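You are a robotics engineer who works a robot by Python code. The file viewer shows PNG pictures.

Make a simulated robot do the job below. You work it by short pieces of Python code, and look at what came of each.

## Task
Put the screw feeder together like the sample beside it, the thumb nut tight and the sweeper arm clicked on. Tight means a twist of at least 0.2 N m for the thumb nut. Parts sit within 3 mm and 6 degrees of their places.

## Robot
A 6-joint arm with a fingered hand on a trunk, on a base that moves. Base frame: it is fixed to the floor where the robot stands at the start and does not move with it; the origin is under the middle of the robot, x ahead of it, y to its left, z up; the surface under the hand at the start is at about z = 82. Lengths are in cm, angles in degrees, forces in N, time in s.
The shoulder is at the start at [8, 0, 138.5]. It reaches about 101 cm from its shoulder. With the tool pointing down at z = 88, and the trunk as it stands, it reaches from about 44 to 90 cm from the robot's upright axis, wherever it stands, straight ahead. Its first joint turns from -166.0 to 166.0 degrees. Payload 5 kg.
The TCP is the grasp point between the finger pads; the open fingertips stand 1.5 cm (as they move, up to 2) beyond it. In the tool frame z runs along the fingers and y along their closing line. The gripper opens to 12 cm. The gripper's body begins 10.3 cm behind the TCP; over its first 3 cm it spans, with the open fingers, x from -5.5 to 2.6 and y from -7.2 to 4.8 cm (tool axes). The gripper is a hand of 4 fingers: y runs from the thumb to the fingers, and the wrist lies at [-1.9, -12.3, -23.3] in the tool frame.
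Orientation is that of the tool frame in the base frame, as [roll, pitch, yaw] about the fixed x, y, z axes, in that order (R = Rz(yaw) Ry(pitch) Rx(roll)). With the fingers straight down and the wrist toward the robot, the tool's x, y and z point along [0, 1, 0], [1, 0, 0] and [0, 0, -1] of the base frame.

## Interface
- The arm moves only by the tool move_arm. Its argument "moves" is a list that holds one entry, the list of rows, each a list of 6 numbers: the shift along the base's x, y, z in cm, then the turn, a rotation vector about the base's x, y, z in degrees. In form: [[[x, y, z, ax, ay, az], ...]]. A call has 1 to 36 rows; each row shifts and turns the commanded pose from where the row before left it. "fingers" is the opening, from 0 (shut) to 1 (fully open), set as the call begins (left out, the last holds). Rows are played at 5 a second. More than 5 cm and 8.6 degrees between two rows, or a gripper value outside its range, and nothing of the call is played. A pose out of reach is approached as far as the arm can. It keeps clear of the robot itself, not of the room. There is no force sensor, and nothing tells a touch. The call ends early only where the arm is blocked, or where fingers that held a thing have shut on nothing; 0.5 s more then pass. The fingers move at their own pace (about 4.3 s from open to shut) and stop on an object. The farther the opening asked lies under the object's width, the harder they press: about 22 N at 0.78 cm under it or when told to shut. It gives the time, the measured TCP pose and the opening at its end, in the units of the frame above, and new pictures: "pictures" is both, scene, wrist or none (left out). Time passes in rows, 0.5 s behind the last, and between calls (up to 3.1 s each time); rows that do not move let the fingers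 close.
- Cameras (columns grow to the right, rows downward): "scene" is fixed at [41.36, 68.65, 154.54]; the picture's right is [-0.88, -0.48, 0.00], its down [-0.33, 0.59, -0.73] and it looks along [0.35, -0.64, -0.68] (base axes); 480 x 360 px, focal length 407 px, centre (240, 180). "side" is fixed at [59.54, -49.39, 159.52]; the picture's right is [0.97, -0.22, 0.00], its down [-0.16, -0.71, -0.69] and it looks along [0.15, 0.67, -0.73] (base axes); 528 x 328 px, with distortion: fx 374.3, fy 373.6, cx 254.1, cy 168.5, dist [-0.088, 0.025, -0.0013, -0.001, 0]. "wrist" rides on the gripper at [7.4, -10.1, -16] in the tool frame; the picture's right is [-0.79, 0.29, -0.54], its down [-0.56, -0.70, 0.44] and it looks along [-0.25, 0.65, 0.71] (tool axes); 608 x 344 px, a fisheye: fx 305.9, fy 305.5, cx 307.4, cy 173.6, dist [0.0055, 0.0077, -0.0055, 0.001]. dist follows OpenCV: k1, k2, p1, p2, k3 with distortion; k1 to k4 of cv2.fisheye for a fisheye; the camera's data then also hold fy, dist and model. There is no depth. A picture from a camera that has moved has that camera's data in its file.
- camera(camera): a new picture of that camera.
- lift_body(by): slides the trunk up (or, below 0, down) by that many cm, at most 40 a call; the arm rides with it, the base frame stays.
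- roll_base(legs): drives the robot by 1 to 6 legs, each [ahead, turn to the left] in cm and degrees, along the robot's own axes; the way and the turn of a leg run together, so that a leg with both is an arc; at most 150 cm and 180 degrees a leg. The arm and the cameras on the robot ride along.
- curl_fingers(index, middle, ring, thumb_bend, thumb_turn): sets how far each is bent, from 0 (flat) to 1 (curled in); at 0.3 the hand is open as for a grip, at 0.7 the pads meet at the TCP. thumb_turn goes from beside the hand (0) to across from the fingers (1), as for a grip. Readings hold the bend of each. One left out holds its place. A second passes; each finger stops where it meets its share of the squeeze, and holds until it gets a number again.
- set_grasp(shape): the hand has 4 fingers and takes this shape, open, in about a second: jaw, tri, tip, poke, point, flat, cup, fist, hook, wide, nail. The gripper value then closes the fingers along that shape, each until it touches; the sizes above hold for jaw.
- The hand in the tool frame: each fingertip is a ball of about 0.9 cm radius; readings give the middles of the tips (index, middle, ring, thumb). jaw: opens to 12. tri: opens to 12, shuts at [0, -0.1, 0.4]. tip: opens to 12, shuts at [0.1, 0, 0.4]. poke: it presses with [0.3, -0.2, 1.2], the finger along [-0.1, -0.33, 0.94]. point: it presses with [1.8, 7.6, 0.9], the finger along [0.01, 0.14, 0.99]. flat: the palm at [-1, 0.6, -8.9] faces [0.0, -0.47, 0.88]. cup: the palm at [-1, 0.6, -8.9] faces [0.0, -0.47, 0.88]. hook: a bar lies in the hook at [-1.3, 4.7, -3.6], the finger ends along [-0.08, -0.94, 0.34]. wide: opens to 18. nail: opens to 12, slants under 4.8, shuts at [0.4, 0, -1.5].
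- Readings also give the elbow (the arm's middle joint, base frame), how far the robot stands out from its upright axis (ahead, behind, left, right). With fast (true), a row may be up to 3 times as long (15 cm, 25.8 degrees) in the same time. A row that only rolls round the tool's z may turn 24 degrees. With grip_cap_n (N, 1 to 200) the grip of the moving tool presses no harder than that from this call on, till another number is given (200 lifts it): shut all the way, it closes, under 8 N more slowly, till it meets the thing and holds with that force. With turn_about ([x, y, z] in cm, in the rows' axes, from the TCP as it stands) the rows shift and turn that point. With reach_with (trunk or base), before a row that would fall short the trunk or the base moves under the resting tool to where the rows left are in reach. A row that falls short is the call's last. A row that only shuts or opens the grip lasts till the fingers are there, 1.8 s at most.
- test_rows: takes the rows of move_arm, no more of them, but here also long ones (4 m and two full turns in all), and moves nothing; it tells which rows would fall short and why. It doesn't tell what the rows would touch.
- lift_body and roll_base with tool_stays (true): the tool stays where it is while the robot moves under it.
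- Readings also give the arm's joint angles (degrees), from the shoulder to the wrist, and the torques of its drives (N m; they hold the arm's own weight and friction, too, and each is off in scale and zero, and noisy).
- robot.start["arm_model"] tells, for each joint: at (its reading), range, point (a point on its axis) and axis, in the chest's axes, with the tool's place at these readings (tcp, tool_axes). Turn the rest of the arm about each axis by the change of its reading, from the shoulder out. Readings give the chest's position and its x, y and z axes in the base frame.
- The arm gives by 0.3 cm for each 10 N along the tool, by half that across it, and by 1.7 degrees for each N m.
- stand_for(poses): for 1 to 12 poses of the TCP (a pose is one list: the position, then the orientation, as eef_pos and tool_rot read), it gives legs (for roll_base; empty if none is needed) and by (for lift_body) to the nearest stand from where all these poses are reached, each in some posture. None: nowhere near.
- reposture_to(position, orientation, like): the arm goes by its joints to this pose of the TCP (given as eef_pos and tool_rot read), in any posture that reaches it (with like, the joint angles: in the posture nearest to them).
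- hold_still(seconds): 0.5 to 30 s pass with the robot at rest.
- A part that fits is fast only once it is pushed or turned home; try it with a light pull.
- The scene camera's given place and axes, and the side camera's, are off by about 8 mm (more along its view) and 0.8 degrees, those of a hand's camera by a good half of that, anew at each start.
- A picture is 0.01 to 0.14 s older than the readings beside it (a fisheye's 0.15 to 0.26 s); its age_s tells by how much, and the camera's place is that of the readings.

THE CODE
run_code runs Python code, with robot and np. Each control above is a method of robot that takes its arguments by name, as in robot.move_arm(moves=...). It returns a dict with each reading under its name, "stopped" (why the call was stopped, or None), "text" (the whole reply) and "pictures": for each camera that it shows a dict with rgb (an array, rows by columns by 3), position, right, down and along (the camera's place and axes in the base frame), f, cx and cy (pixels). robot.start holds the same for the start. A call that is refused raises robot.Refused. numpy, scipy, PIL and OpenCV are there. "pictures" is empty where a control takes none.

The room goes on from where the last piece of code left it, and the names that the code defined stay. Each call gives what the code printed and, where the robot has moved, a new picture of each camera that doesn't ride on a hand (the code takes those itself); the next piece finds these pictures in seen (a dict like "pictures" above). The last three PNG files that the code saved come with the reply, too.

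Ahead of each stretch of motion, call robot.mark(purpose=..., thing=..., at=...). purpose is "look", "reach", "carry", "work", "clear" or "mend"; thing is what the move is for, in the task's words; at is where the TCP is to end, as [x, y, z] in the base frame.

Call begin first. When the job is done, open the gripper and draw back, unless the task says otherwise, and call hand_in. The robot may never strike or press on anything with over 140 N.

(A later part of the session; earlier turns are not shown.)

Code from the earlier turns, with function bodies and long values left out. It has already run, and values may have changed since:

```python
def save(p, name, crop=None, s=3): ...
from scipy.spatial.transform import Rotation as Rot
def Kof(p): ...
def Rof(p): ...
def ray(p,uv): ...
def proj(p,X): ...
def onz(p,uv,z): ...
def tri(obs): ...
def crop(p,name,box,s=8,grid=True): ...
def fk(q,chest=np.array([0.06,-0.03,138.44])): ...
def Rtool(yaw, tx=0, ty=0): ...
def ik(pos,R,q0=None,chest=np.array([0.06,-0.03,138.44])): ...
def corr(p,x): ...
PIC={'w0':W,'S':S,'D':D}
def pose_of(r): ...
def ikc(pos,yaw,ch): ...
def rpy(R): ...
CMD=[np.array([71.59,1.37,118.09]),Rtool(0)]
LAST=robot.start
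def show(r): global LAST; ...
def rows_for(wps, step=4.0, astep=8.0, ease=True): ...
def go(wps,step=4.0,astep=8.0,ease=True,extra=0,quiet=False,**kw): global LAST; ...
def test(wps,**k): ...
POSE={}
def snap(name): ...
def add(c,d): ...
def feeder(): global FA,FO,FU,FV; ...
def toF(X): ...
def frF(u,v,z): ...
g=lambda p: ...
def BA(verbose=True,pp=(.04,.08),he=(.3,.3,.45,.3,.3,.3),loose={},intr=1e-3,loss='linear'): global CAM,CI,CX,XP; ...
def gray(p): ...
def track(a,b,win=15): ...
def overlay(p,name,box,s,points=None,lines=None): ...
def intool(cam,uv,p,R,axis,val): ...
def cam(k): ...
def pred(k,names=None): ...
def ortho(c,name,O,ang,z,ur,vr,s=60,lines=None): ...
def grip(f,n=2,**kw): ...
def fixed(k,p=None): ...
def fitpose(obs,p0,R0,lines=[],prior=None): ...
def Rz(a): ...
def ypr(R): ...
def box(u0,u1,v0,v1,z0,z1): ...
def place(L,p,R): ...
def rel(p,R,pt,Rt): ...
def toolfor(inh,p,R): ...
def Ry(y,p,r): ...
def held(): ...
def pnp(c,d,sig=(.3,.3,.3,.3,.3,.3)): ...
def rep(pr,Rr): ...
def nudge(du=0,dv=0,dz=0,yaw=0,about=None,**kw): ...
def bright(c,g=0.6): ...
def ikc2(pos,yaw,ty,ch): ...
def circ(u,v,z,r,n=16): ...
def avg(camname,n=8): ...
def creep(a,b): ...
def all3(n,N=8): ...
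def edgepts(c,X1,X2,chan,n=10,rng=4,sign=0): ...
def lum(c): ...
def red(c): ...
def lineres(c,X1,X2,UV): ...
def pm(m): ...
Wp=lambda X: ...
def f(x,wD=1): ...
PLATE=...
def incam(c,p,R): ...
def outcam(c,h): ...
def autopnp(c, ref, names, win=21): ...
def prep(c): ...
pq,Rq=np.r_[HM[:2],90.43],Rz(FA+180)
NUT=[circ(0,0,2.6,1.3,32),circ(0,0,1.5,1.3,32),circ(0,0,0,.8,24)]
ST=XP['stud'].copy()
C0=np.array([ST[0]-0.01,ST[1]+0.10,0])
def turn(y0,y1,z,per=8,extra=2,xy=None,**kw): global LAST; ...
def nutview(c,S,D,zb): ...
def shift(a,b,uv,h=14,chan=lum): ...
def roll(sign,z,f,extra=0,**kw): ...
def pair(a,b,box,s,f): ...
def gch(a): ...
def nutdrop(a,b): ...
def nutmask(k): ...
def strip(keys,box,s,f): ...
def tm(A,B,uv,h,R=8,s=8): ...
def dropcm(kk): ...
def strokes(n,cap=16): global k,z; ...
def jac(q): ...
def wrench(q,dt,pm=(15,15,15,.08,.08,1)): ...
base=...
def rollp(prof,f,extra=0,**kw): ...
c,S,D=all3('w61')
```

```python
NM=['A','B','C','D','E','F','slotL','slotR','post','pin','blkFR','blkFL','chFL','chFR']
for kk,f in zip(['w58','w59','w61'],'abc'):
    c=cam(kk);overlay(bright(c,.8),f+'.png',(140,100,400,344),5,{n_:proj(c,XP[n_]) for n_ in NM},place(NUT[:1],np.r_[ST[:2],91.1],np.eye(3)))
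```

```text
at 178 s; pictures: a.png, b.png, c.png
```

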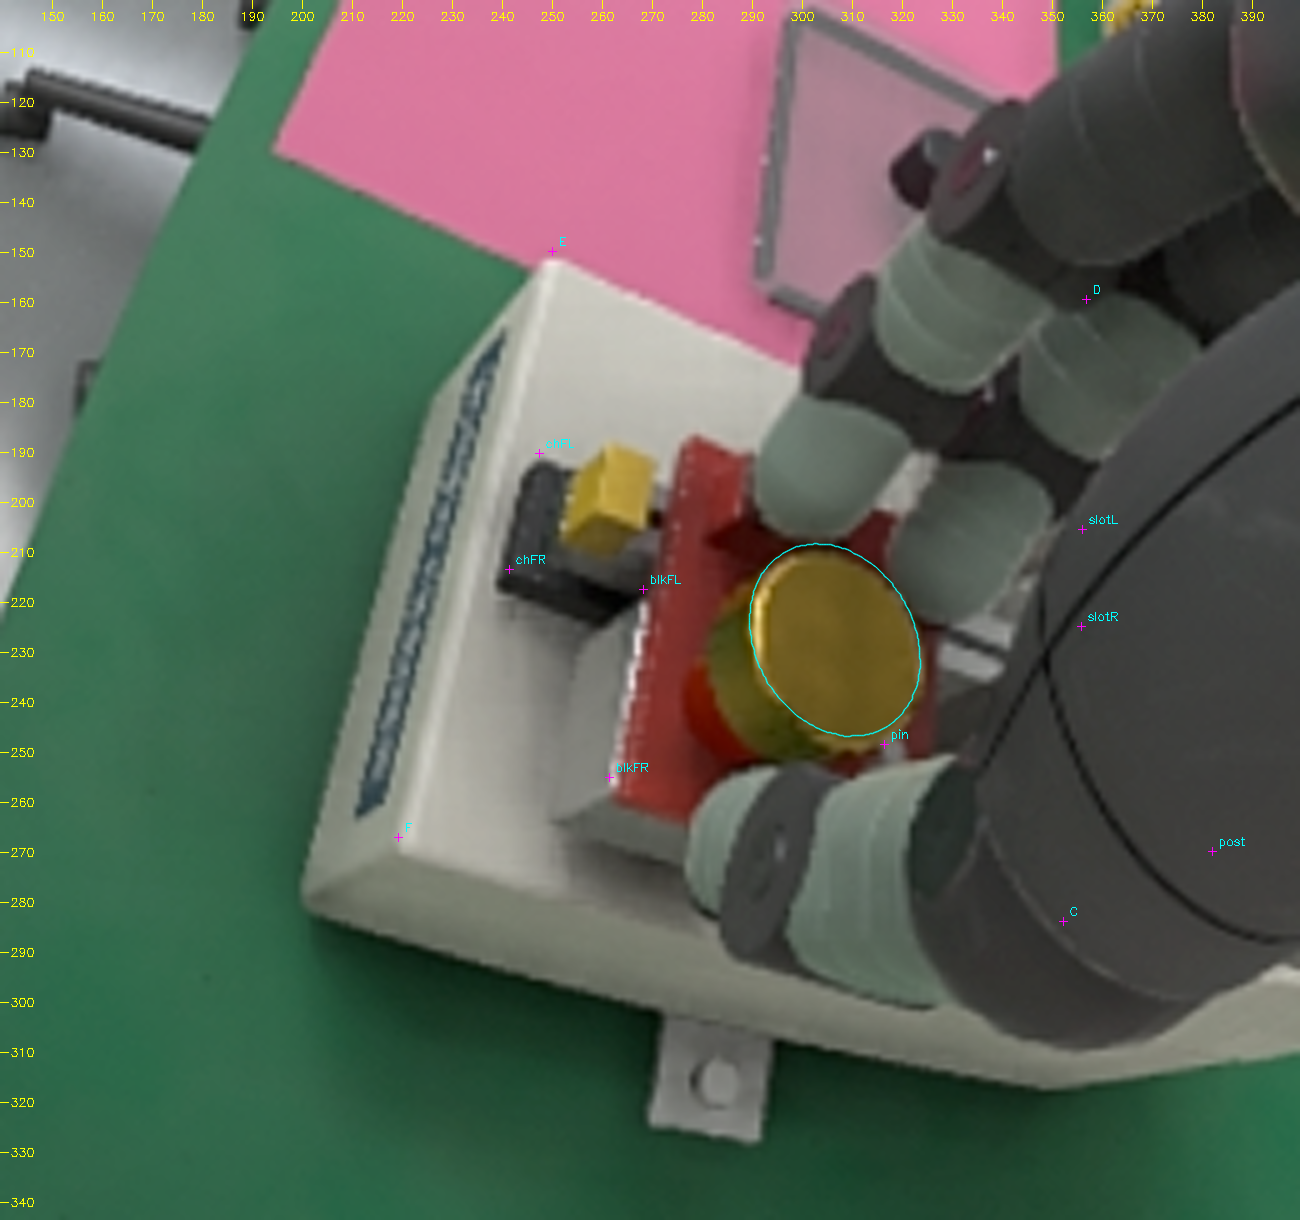

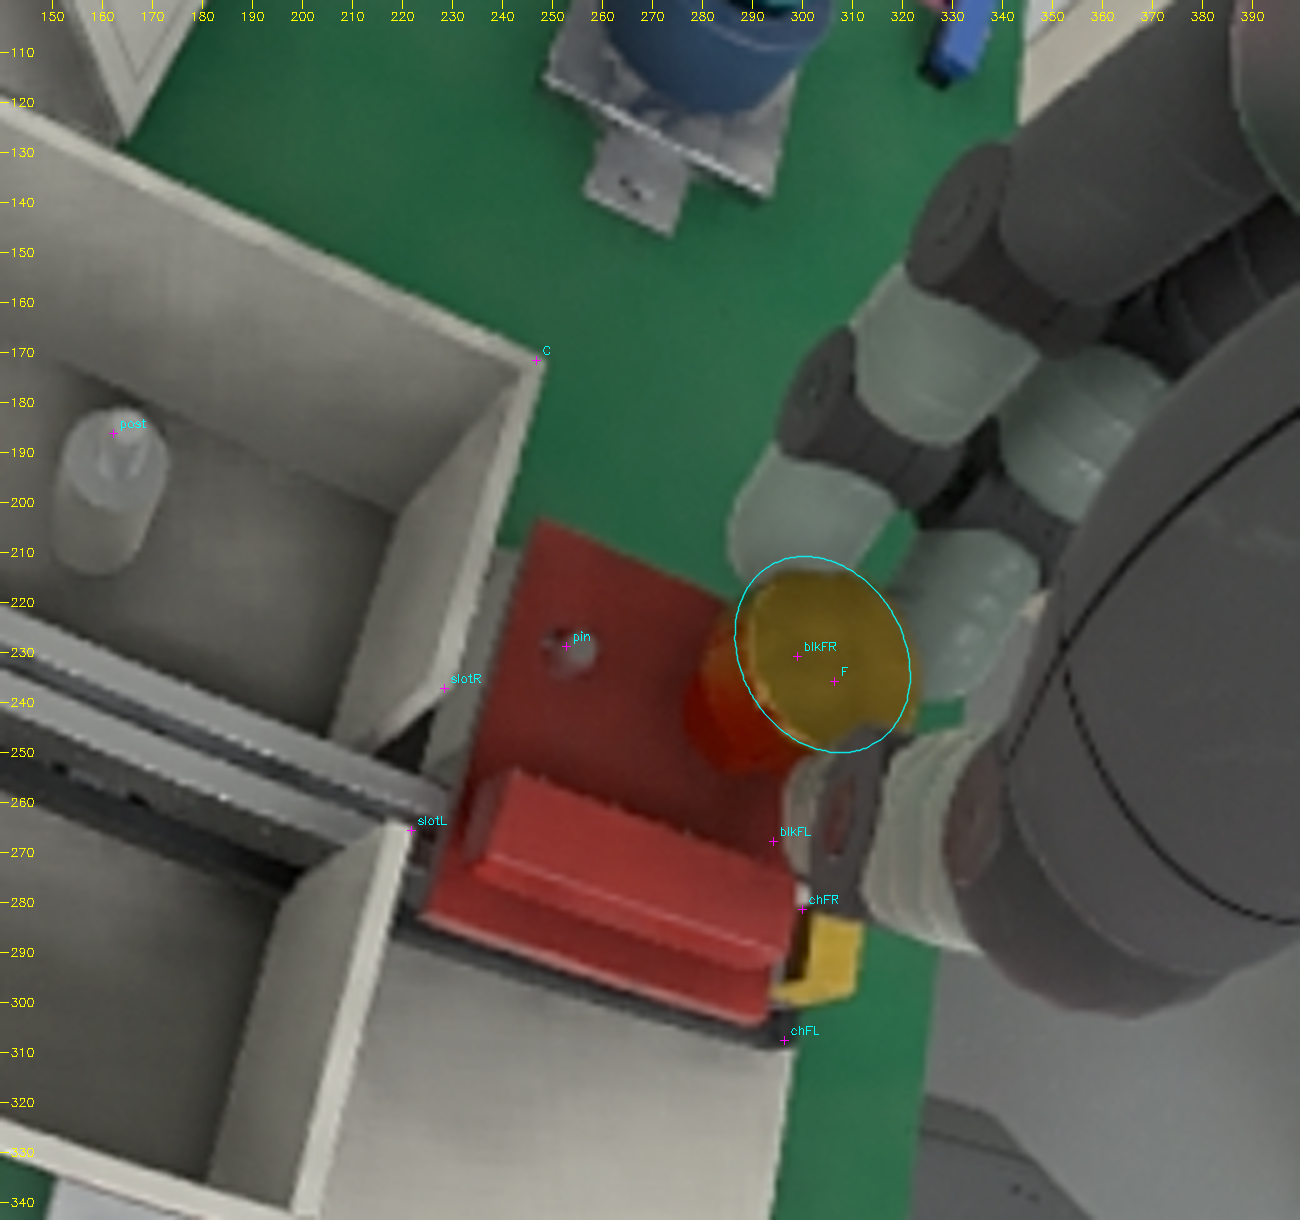

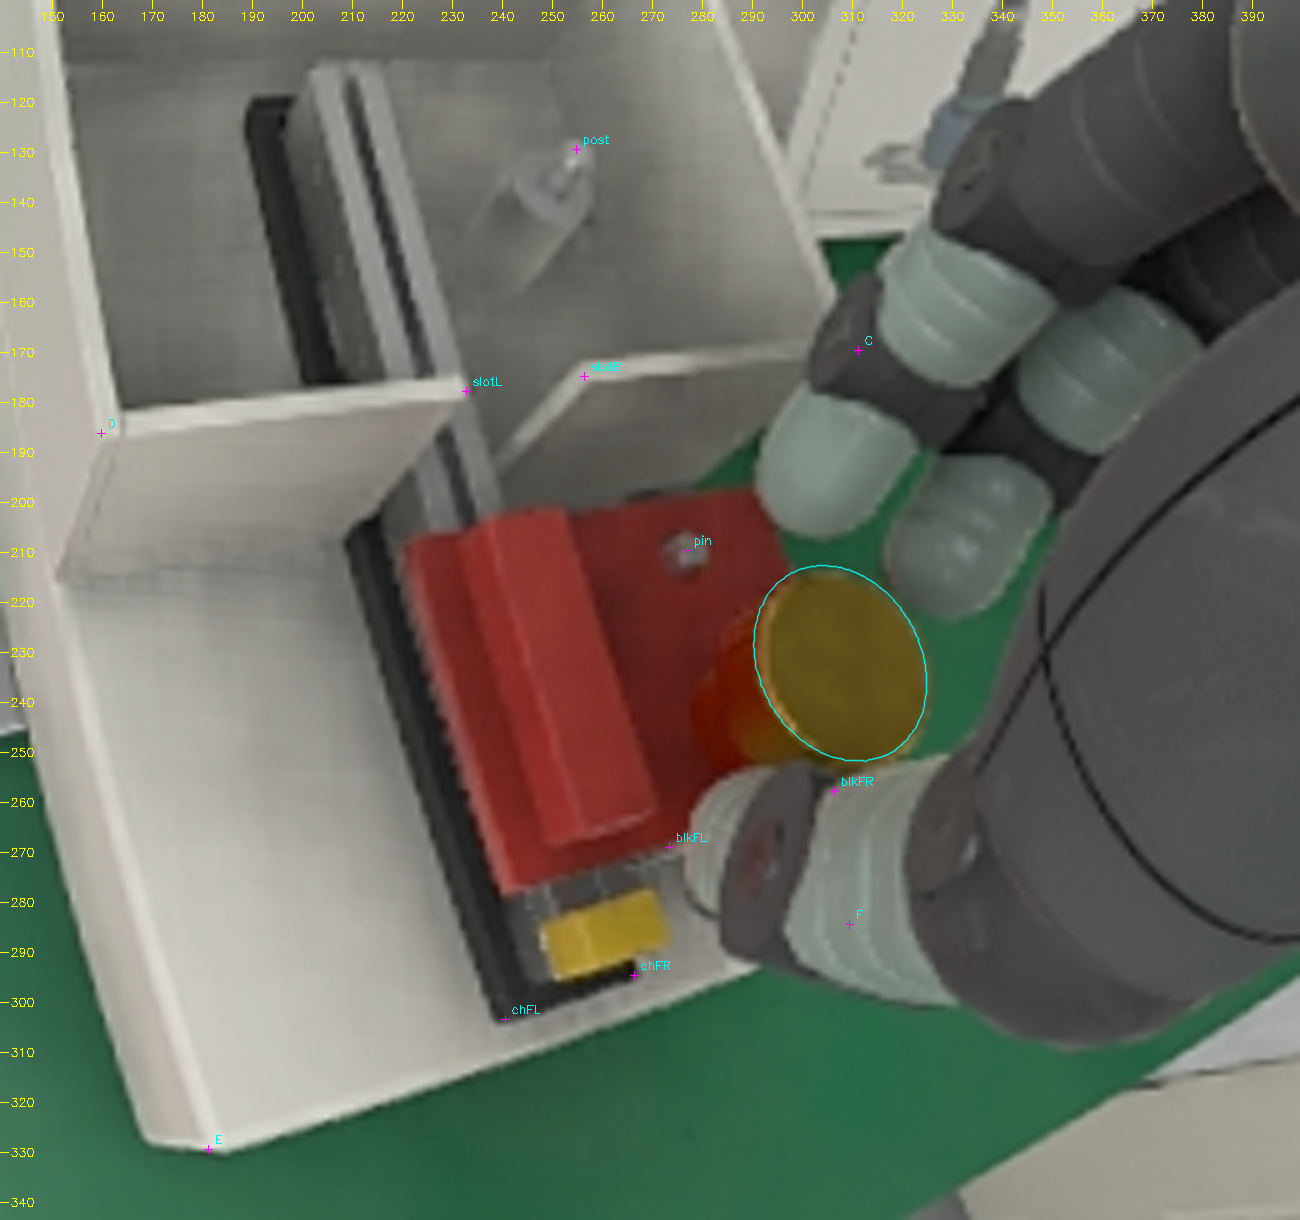

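```python
strip(['w35','w36','w37','w38','w39','w40'],(200,170,360,330),3,'a.png')
```

```text
at 178 s; pictures: a.png
```

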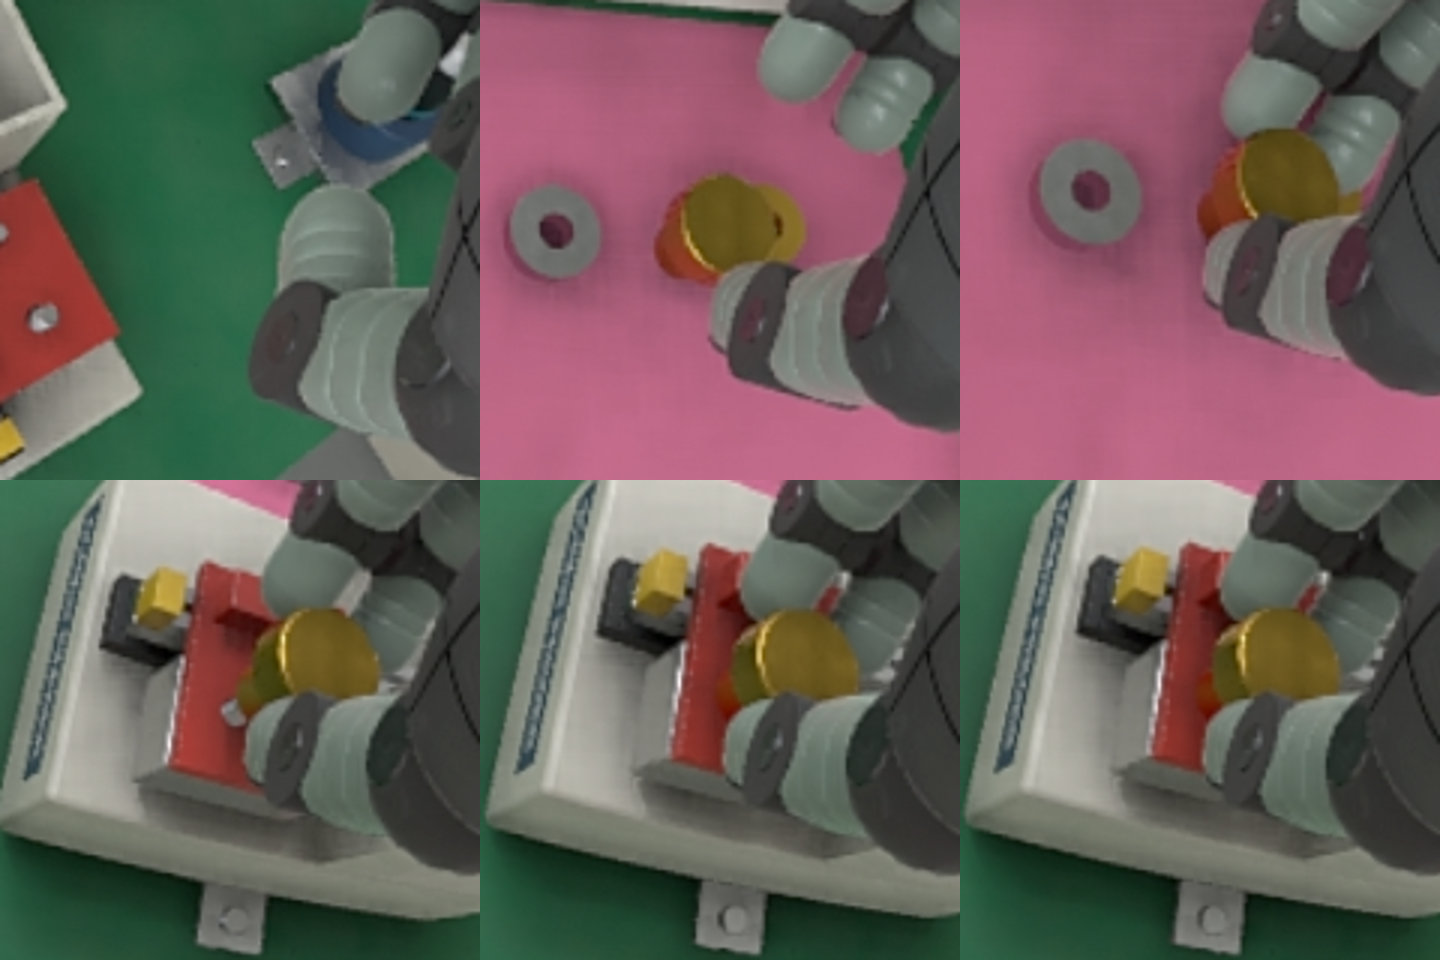

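```python
for kk in ['w36','w37','w38','w40','w45','w55','w57','w58','w61']: print(kk,POSE[kk][0][0],POSE[kk][1][0],ypr(POSE[kk][1][1]))
strip(['w37','w57','w36','w58','w61'],(260,200,332,272),7,'a.png')
c=cam('w36');X,res=tri([(cam('w36'),(283,244.6)),(cam('w37'),(309,231.5))]);print(X,res)
overlay(bright(c,.8),'b.png',(245,215,315,280),16,None,place(NUT,onz(c,(283,244.6),84.83)-[0,0,2.6],np.eye(3)))
```

```text
w36 [ 94.3  -16.34  88.06] [ 94.4 -16.3  88. ] [ 90.   0. 180.]
w37 [ 94.23 -16.3   84.71] [ 94.34 -16.31  84.69] [ 90.   0. 180.]
w38 [69.25 12.59 95.29] [69.42 12.58 95.2 ] [-162.    0. -180.]
w40 [69.3  12.49 93.91] [69.41 12.68 93.5 ] [-162.    0. -180.]
w45 [69.29 12.74 93.84] [69.47 12.73 93.75] [ 20.   0. 180.]
w55 [69.26 12.59 93.58] [69.47 12.73 93.54] [ 20.   0. 180.]
w57 [69.26 12.48 93.53] [69.47 12.73 93.51] [ 20.   0. 180.]
w58 [69.56 12.67 93.67] [69.47 12.73 93.51] [-160.    0. -180.]
w61 [69.42 12.51 93.62] [69.47 12.73 93.48] [ 78.   0. 180.]
[ 94.18 -16.26  85.17] [array([0.4, 0.8]), array([-0.5, -0.9])]
at 178 s; pictures: a.png, b.png
```

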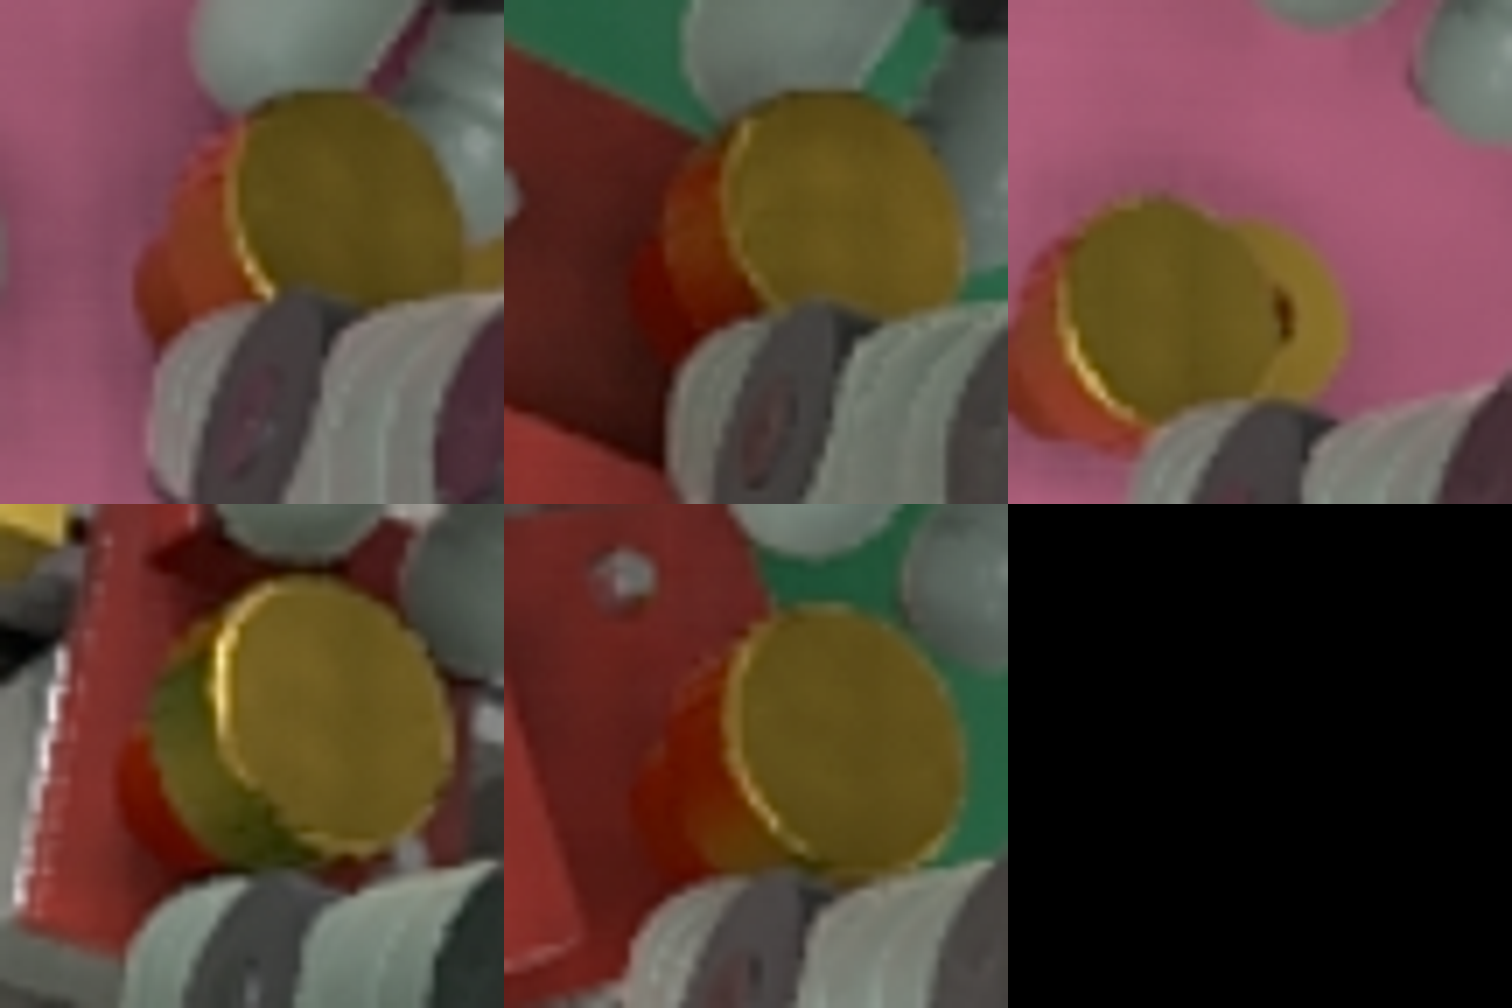

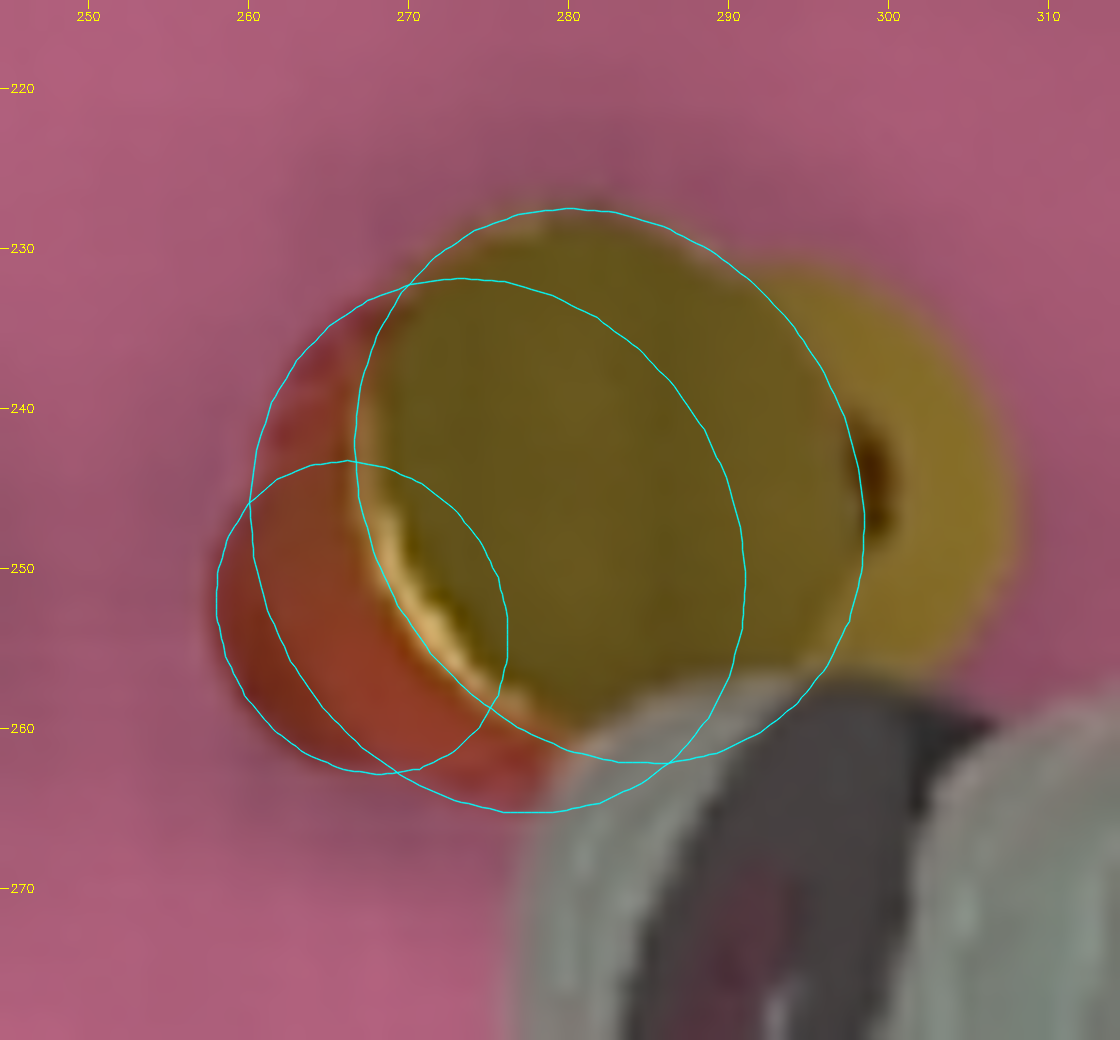

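```python
robot.mark(purpose='work',thing='thumb nut',at=[C0[0],C0[1],93.48])
r=rollp([-6,-11,-11,-10,-8,-6,-4,-2],0.0,extra=0,grip_cap_n=16)
RD=[np.array(r['joint torques'])]
print(wrench(LAST['joint angles'],RD[-1]-base))
c,S,D=all3('w62');pair('w59','w62',(235,170,355,290),6,'a.png')
r2=robot.camera(camera='wrist');print([k_ for k_ in r2])
```

```text
t 181.1 stop None pos [69.75 12.76 93.41] d [ 0.28  0.03 -0.07] drot [-0.09 -0.03  0.4 ] w 1.62
  q [-31.5, 10.7, 0.0, 94.5, -38.7, -108.7, 89.2] tq [0.04, 12.83, 0.37, 7.22, -1.12, -1.84, -0.07] bend [0.7, 0.64, 1.0, 0.63, 1.0] 
  tips [[1.06, 0.9, 0.29], [-1.12, 1.87, 0.5], [-3.29, -0.48, -7.73], [0.17, -2.09, 0.31]] chest [17.07, 0.03, 151.0]
(array([-12.2 ,  -1.85,   1.82,   0.01,   0.  ,  -0.13]), array([0.97, 0.65, 1.17, 0.08, 0.08, 0.09]))
['stopped', 'text', 'taken', 'pictures']
at 181 s; pictures: scene, side, a.png
```

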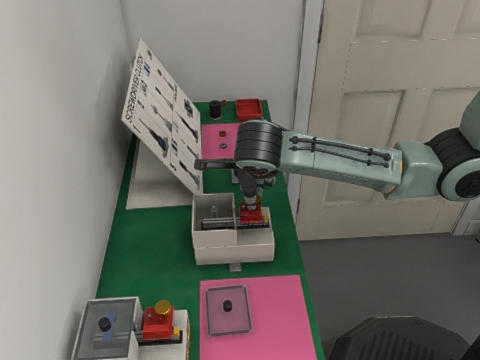

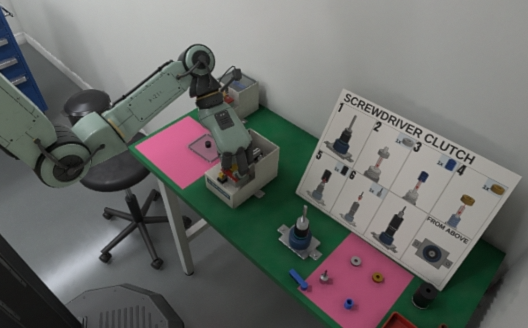

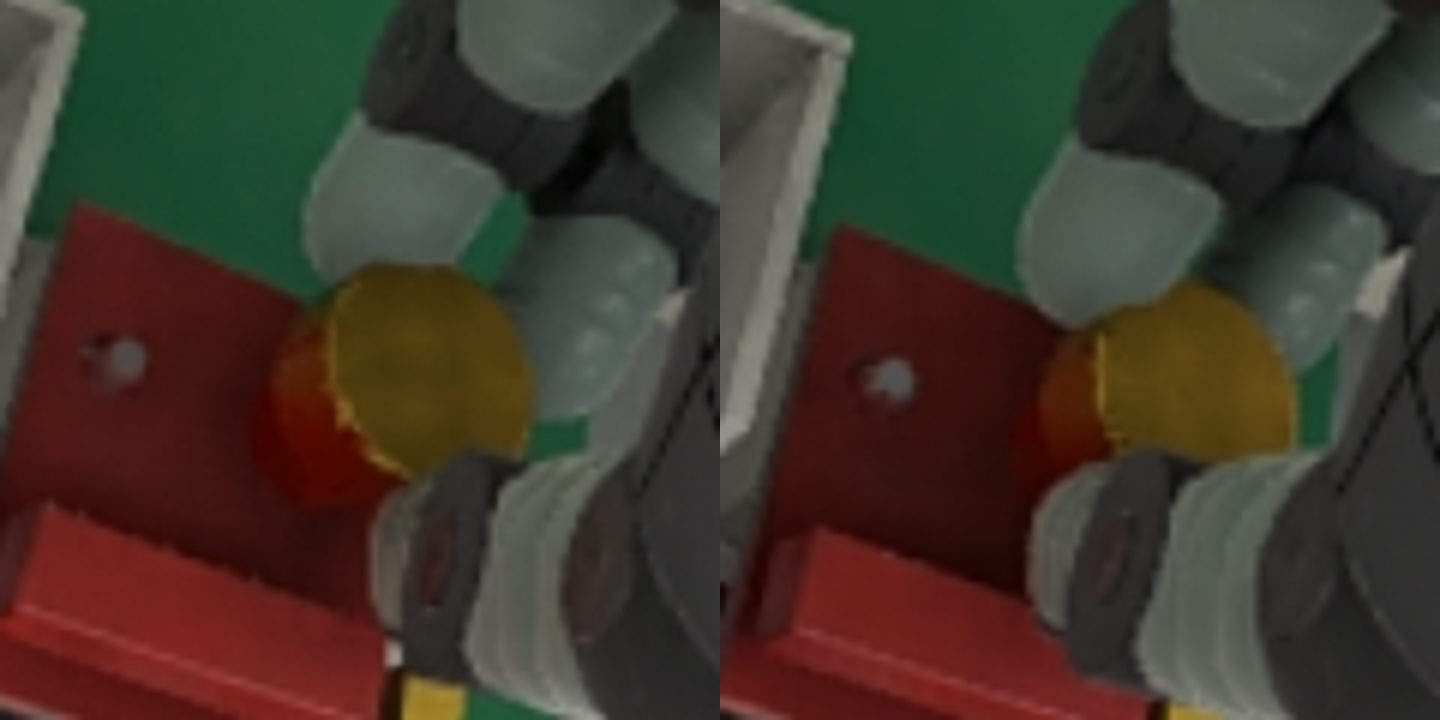

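```python
for i in range(2):
    r=robot.hold_still(seconds=0.5);show(r);RD.append(np.array(r['joint torques']));print(wrench(LAST['joint angles'],RD[-1]-base)[0])
c,S,D=all3('w63');pair('w62','w63',(235,170,355,290),6,'a.png')
crop(bright(S,.8),'b.png',(220,150,290,230),12);crop(bright(D,.8),'c.png',(200,120,280,200),12)
```

```text
t 181.6 stop None pos [69.74 12.77 93.41] d [ 0.27  0.04 -0.07] drot [0.  0.  0.4] w 1.65
  q [-31.4, 10.8, 0.0, 94.5, -38.6, -108.7, 89.2] tq [0.25, 11.97, 0.5, 7.29, -1.28, -2.02, 0.08] bend [0.7, 0.65, 1.0, 0.63, 1.0] 
  tips [[1.06, 0.9, 0.29], [-1.18, 1.66, 0.47], [-3.29, -0.48, -7.73], [0.2, -1.97, 0.31]] chest [17.04, 0.02, 151.0]
[-12.65  -2.34   1.62   0.01  -0.01  -0.33]
t 182.1 stop None pos [69.77 12.77 93.43] d [ 0.3   0.04 -0.05] drot [ 0.03 -0.09  0.4 ] w 1.54
  q [-31.4, 10.8, 0.0, 94.5, -38.6, -108.7, 89.3] tq [-0.33, 10.97, 1.25, 6.51, -1.18, -2.1, -0.08] bend [0.7, 0.65, 1.0, 0.63, 1.0] 
  tips [[1.08, 1.04, 0.35], [-1.18, 1.66, 0.47], [-3.29, -0.48, -7.73], [0.1, -1.91, 0.29]] chest [17.04, 0.01, 151.0]
[-13.45  -2.28   0.43  -0.01  -0.03  -0.18]
at 182 s; pictures: scene, side, a.png, b.png, c.png
```

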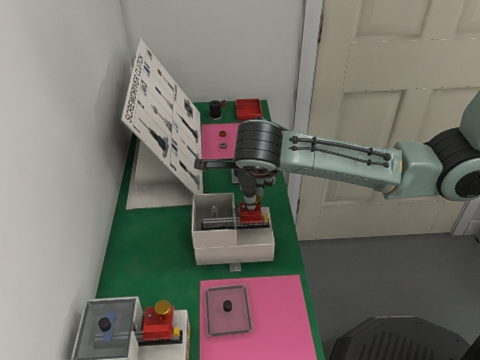

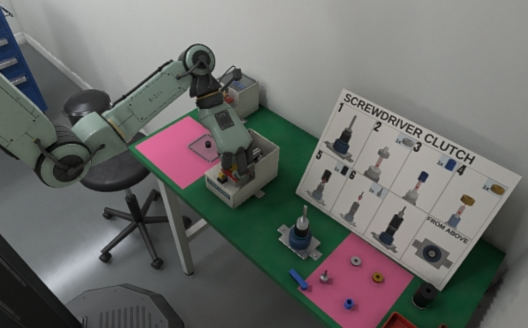

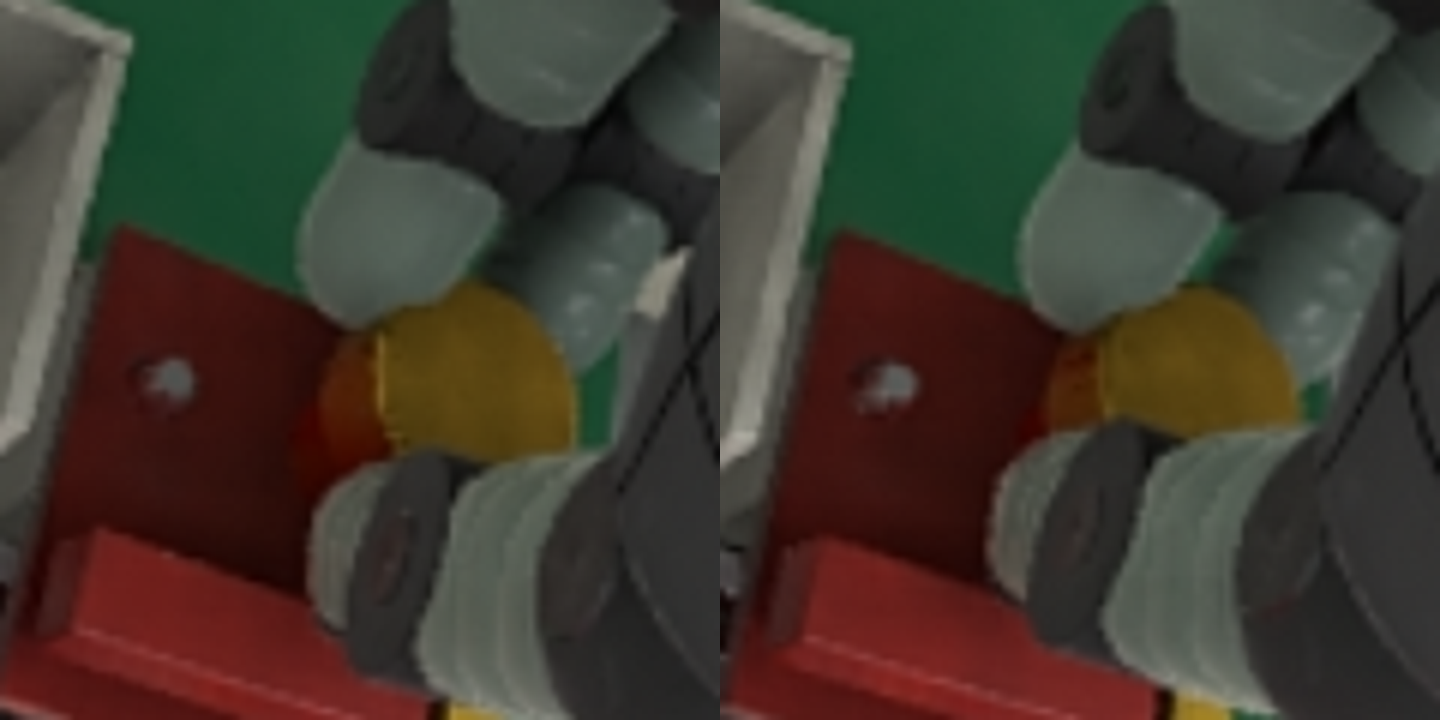

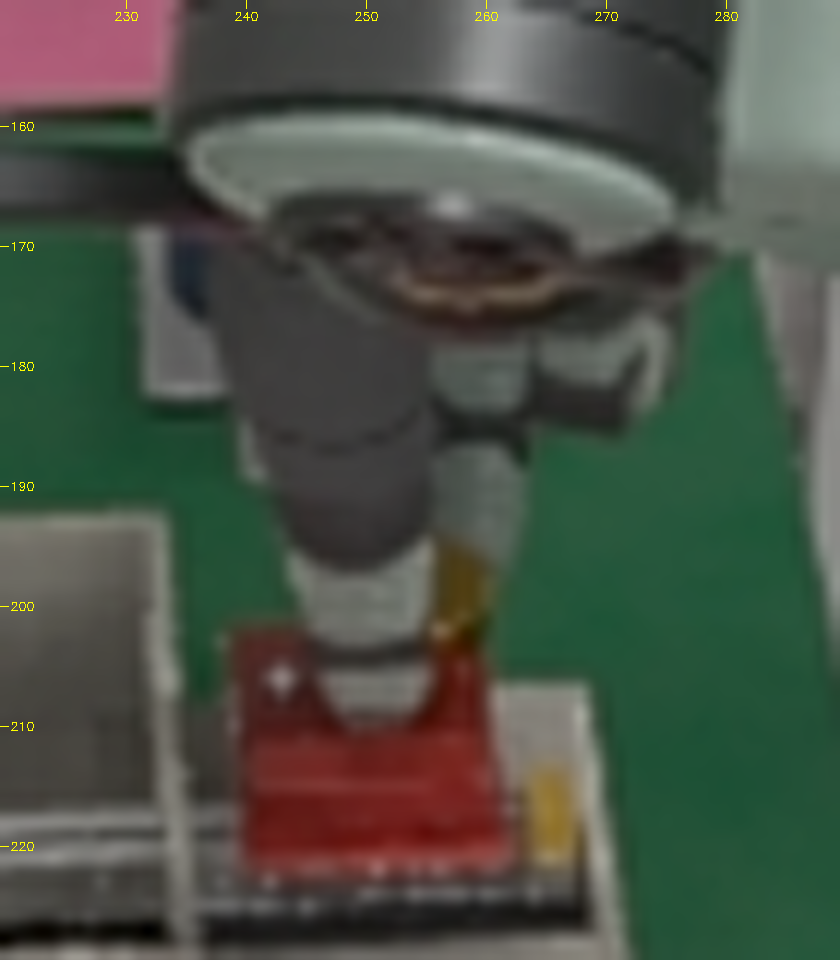

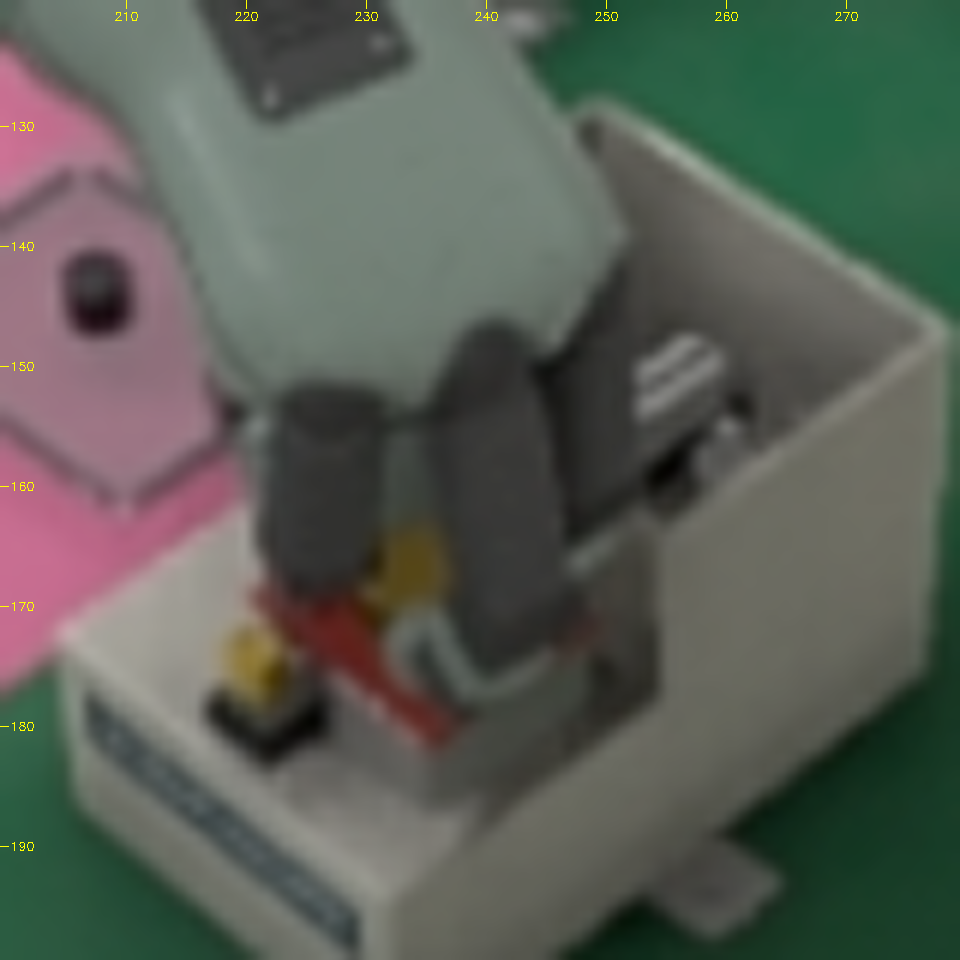

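```python
r=rollp([8,20.3,23.9,23.9,23.9,12,8],0.28)
r=rollp([-8,-16,-22,-22,-22,-22,-8],0.8/12,extra=0,grip_cap_n=200)
RD2=[np.array(r['joint torques'])];print(wrench(LAST['joint angles'],RD2[-1]-base)[0])
c,S,D=all3('w64',4)
for i in range(2):
    r=robot.hold_still(seconds=0.5);show(r);RD2.append(np.array(r['joint torques']));print(wrench(LAST['joint angles'],RD2[-1]-base)[0])
c,S,D=all3('w65',4);pair('w64','w65',(235,170,355,290),6,'a.png')
```

```text
t 185.7 stop None pos [69.52 12.66 93.46] d [ 0.05 -0.07 -0.02] drot [ 0.11 -0.49  0.2 ] w 3.46
  q [-2.9, 0.7, 0.0, 106.7, 26.7, -80.8, -45.4] tq [0.19, 13.51, 0.04, 8.61, 0.74, 0.6, 0.15] bend [0.59, 0.59, 0.95, 0.58, 1.0] 
  tips [[1.06, 2.52, 0.48], [-1.15, 2.7, 0.51], [-3.26, -0.79, -6.58], [-0.03, -2.68, 0.27]] chest [17.03, -0.03, 151.02]
t 189.0 stop None pos [68.96 12.19 93.41] d [-0.51 -0.54 -0.07] drot [-0.21 -0.29 -0.1 ] w 0.79
  q [-31.5, 9.7, 0.0, 95.2, -39.0, -108.7, 90.0] tq [-4.02, 26.97, 0.99, 11.54, -0.29, 3.44, 0.63] bend [0.67, 0.71, 1.0, 0.67, 1.0] 
  tips [[1.2, 1.37, 0.47], [-1.22, 0.73, 0.32], [-3.32, -0.54, -7.89], [-1.38, -0.79, -0.06]] chest [16.84, -0.21, 150.93]
[ 4.18 11.56  5.34 -0.01  0.01 -0.05]
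t 189.5 stop None pos [69.   12.22 93.53] d [-0.47 -0.51  0.05] drot [-0.25 -0.2  -0.  ] w 0.75
  q [-31.5, 9.9, 0.0, 95.2, -39.0, -108.9, 89.7] tq [-3.65, 26.01, 0.53, 10.68, -0.07, 3.35, 0.6] bend [0.65, 0.7, 1.0, 0.67, 1.0] 
  tips [[1.24, 1.51, 0.54], [-1.07, 0.93, 0.41], [-3.3, -0.63, -7.56], [-1.26, -0.88, 0.04]] chest [16.83, -0.16, 150.94]
[ 4.37 11.01  2.98 -0.    0.02 -0.05]
t 190.1 stop None pos [69.01 12.2  93.55] d [-0.46 -0.53  0.07] drot [-0.25 -0.2  -0.  ] w 0.73
  q [-31.5, 9.9, 0.0, 95.1, -38.9, -108.9, 89.6] tq [-3.68, 25.04, 1.04, 11.33, -0.17, 3.45, 0.59] bend [0.65, 0.69, 0.97, 0.67, 1.0] 
  tips [[1.24, 1.51, 0.54], [-1.18, 1.09, 0.35], [-3.3, -0.81, -7.01], [-1.33, -1.03, -0.02]] chest [16.83, -0.17, 150.93]
[ 4.07 10.66  3.16  0.   -0.01 -0.02]
at 190 s; pictures: scene, side, a.png
```

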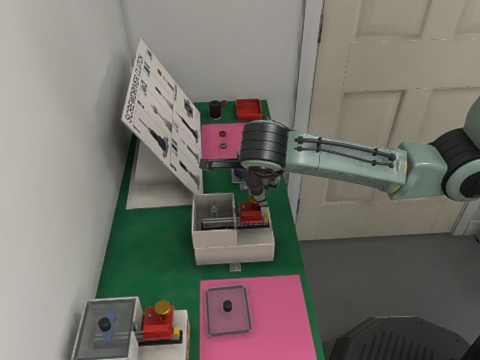

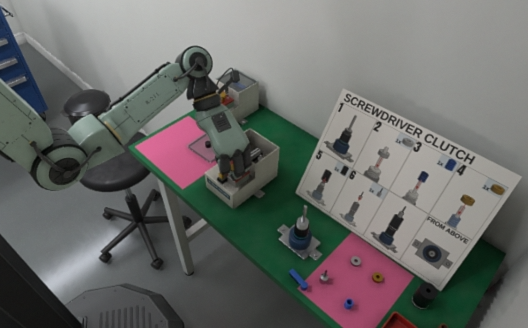

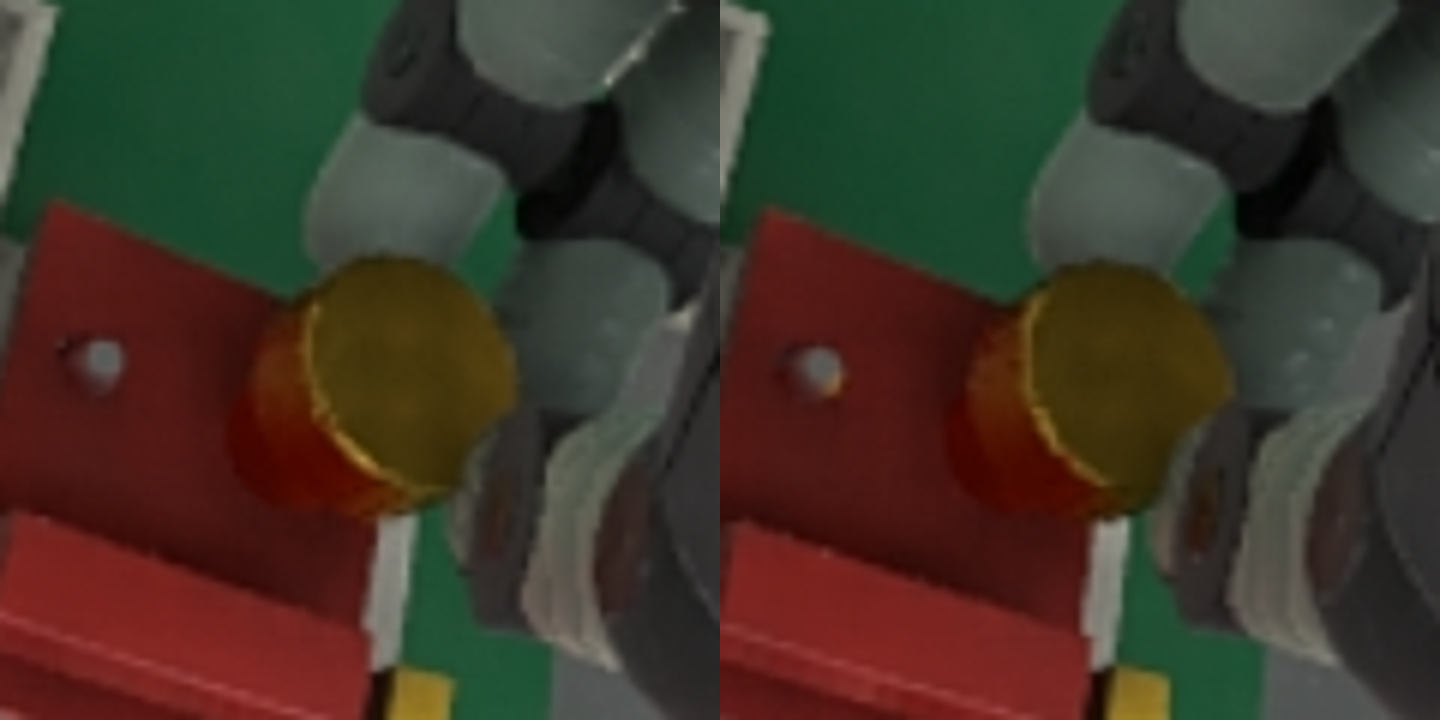

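```python
def orb(yaw,a,b,z=93.45):
    R=Rtool(yaw);return (np.r_[C0[:2],z]-a*R[:,0]-b*R[:,1],R)
def path(wps,lead=0,extra=0,**kw):
    rows=[[0.]*6]*lead;p,R=CMD
    for q,Q in wps:
        rows.append(np.r_[np.array(q)-p,np.degrees(Rot.from_matrix(Q@R.T).as_rotvec())].tolist());p,R=np.array(q,float),Q
    r=robot.move_arm(moves=[rows+[[0.]*6]*extra],**kw);CMD[0],CMD[1]=p,R;show(r)
    if r['stopped']: print(r['text'])
    return r
print(ypr(CMD[1]),CMD[0])
robot.mark(purpose='mend',thing='thumb nut',at=orb(5,.1,.65)[0].tolist())
ys=[-66,-58,-50,-42,-34,-26,-18,-10,-3,2,5]
r=path([orb(y,.1*(y+70)/75,.65*(y+70)/75) for y in ys],lead=1,fingers=0.28);FREE5=r
robot.mark(purpose='work',thing='thumb nut',at=orb(-20,1.0,1.9)[0].tolist())
r=path([orb(3,.25,.9),orb(-1,.45,1.2),orb(-6,.65,1.5),orb(-12,.85,1.75),orb(-17,.97,1.87),orb(-20,1.0,1.9)])
p,R=pose_of(r);print('nut in tool',R.T@(np.r_[C0[:2]-[.05,.07],93.1]-p),'defl tool',R.T@(p-CMD[0]))
c,S,D=all3('w66',4);pair('w61','w66',(235,150,365,290),5,'a.png')
```

```text
[ 20.   0. 180.] [69.47 12.73 93.48]
t 193.6 stop None pos [68.8  12.49 93.52] d [-0.03 -0.09  0.07] drot [-0.39 -0.14  0.2 ] w 3.46
  q [-16.9, -6.0, 0.0, 113.8, -7.8, -71.5, 11.6] tq [0.37, 10.46, 0.68, 9.71, -0.22, 1.24, 0.01] bend [0.59, 0.59, 0.95, 0.58, 1.0] 
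  tips [[1.23, 2.59, 0.35], [-1.07, 2.55, 0.44], [-3.32, -0.79, -6.48], [0.06, -2.82, 0.27]] chest [16.97, 0.02, 151.13]
t 195.3 stop None pos [67.85 12.67 93.72] d [0.5  0.23 0.27] drot [ 0.02 -0.54  0.2 ] w 3.49
  q [-26.2, -5.2, 0.0, 113.2, -26.3, -80.7, 44.0] tq [0.27, 3.11, 0.85, 7.35, -1.25, -2.25, -0.37] bend [0.55, 0.59, 0.95, 0.58, 1.0] 
  tips [[1.26, 3.12, 0.66], [-1.2, 2.64, 0.51], [-3.32, -0.79, -6.48], [-0.04, -2.69, 0.31]] chest [17.3, 0.15, 151.01]
nut in tool [0.53 1.48 0.63] defl tool [ 0.38  0.4  -0.27]
at 195 s; pictures: scene, side, a.png
```

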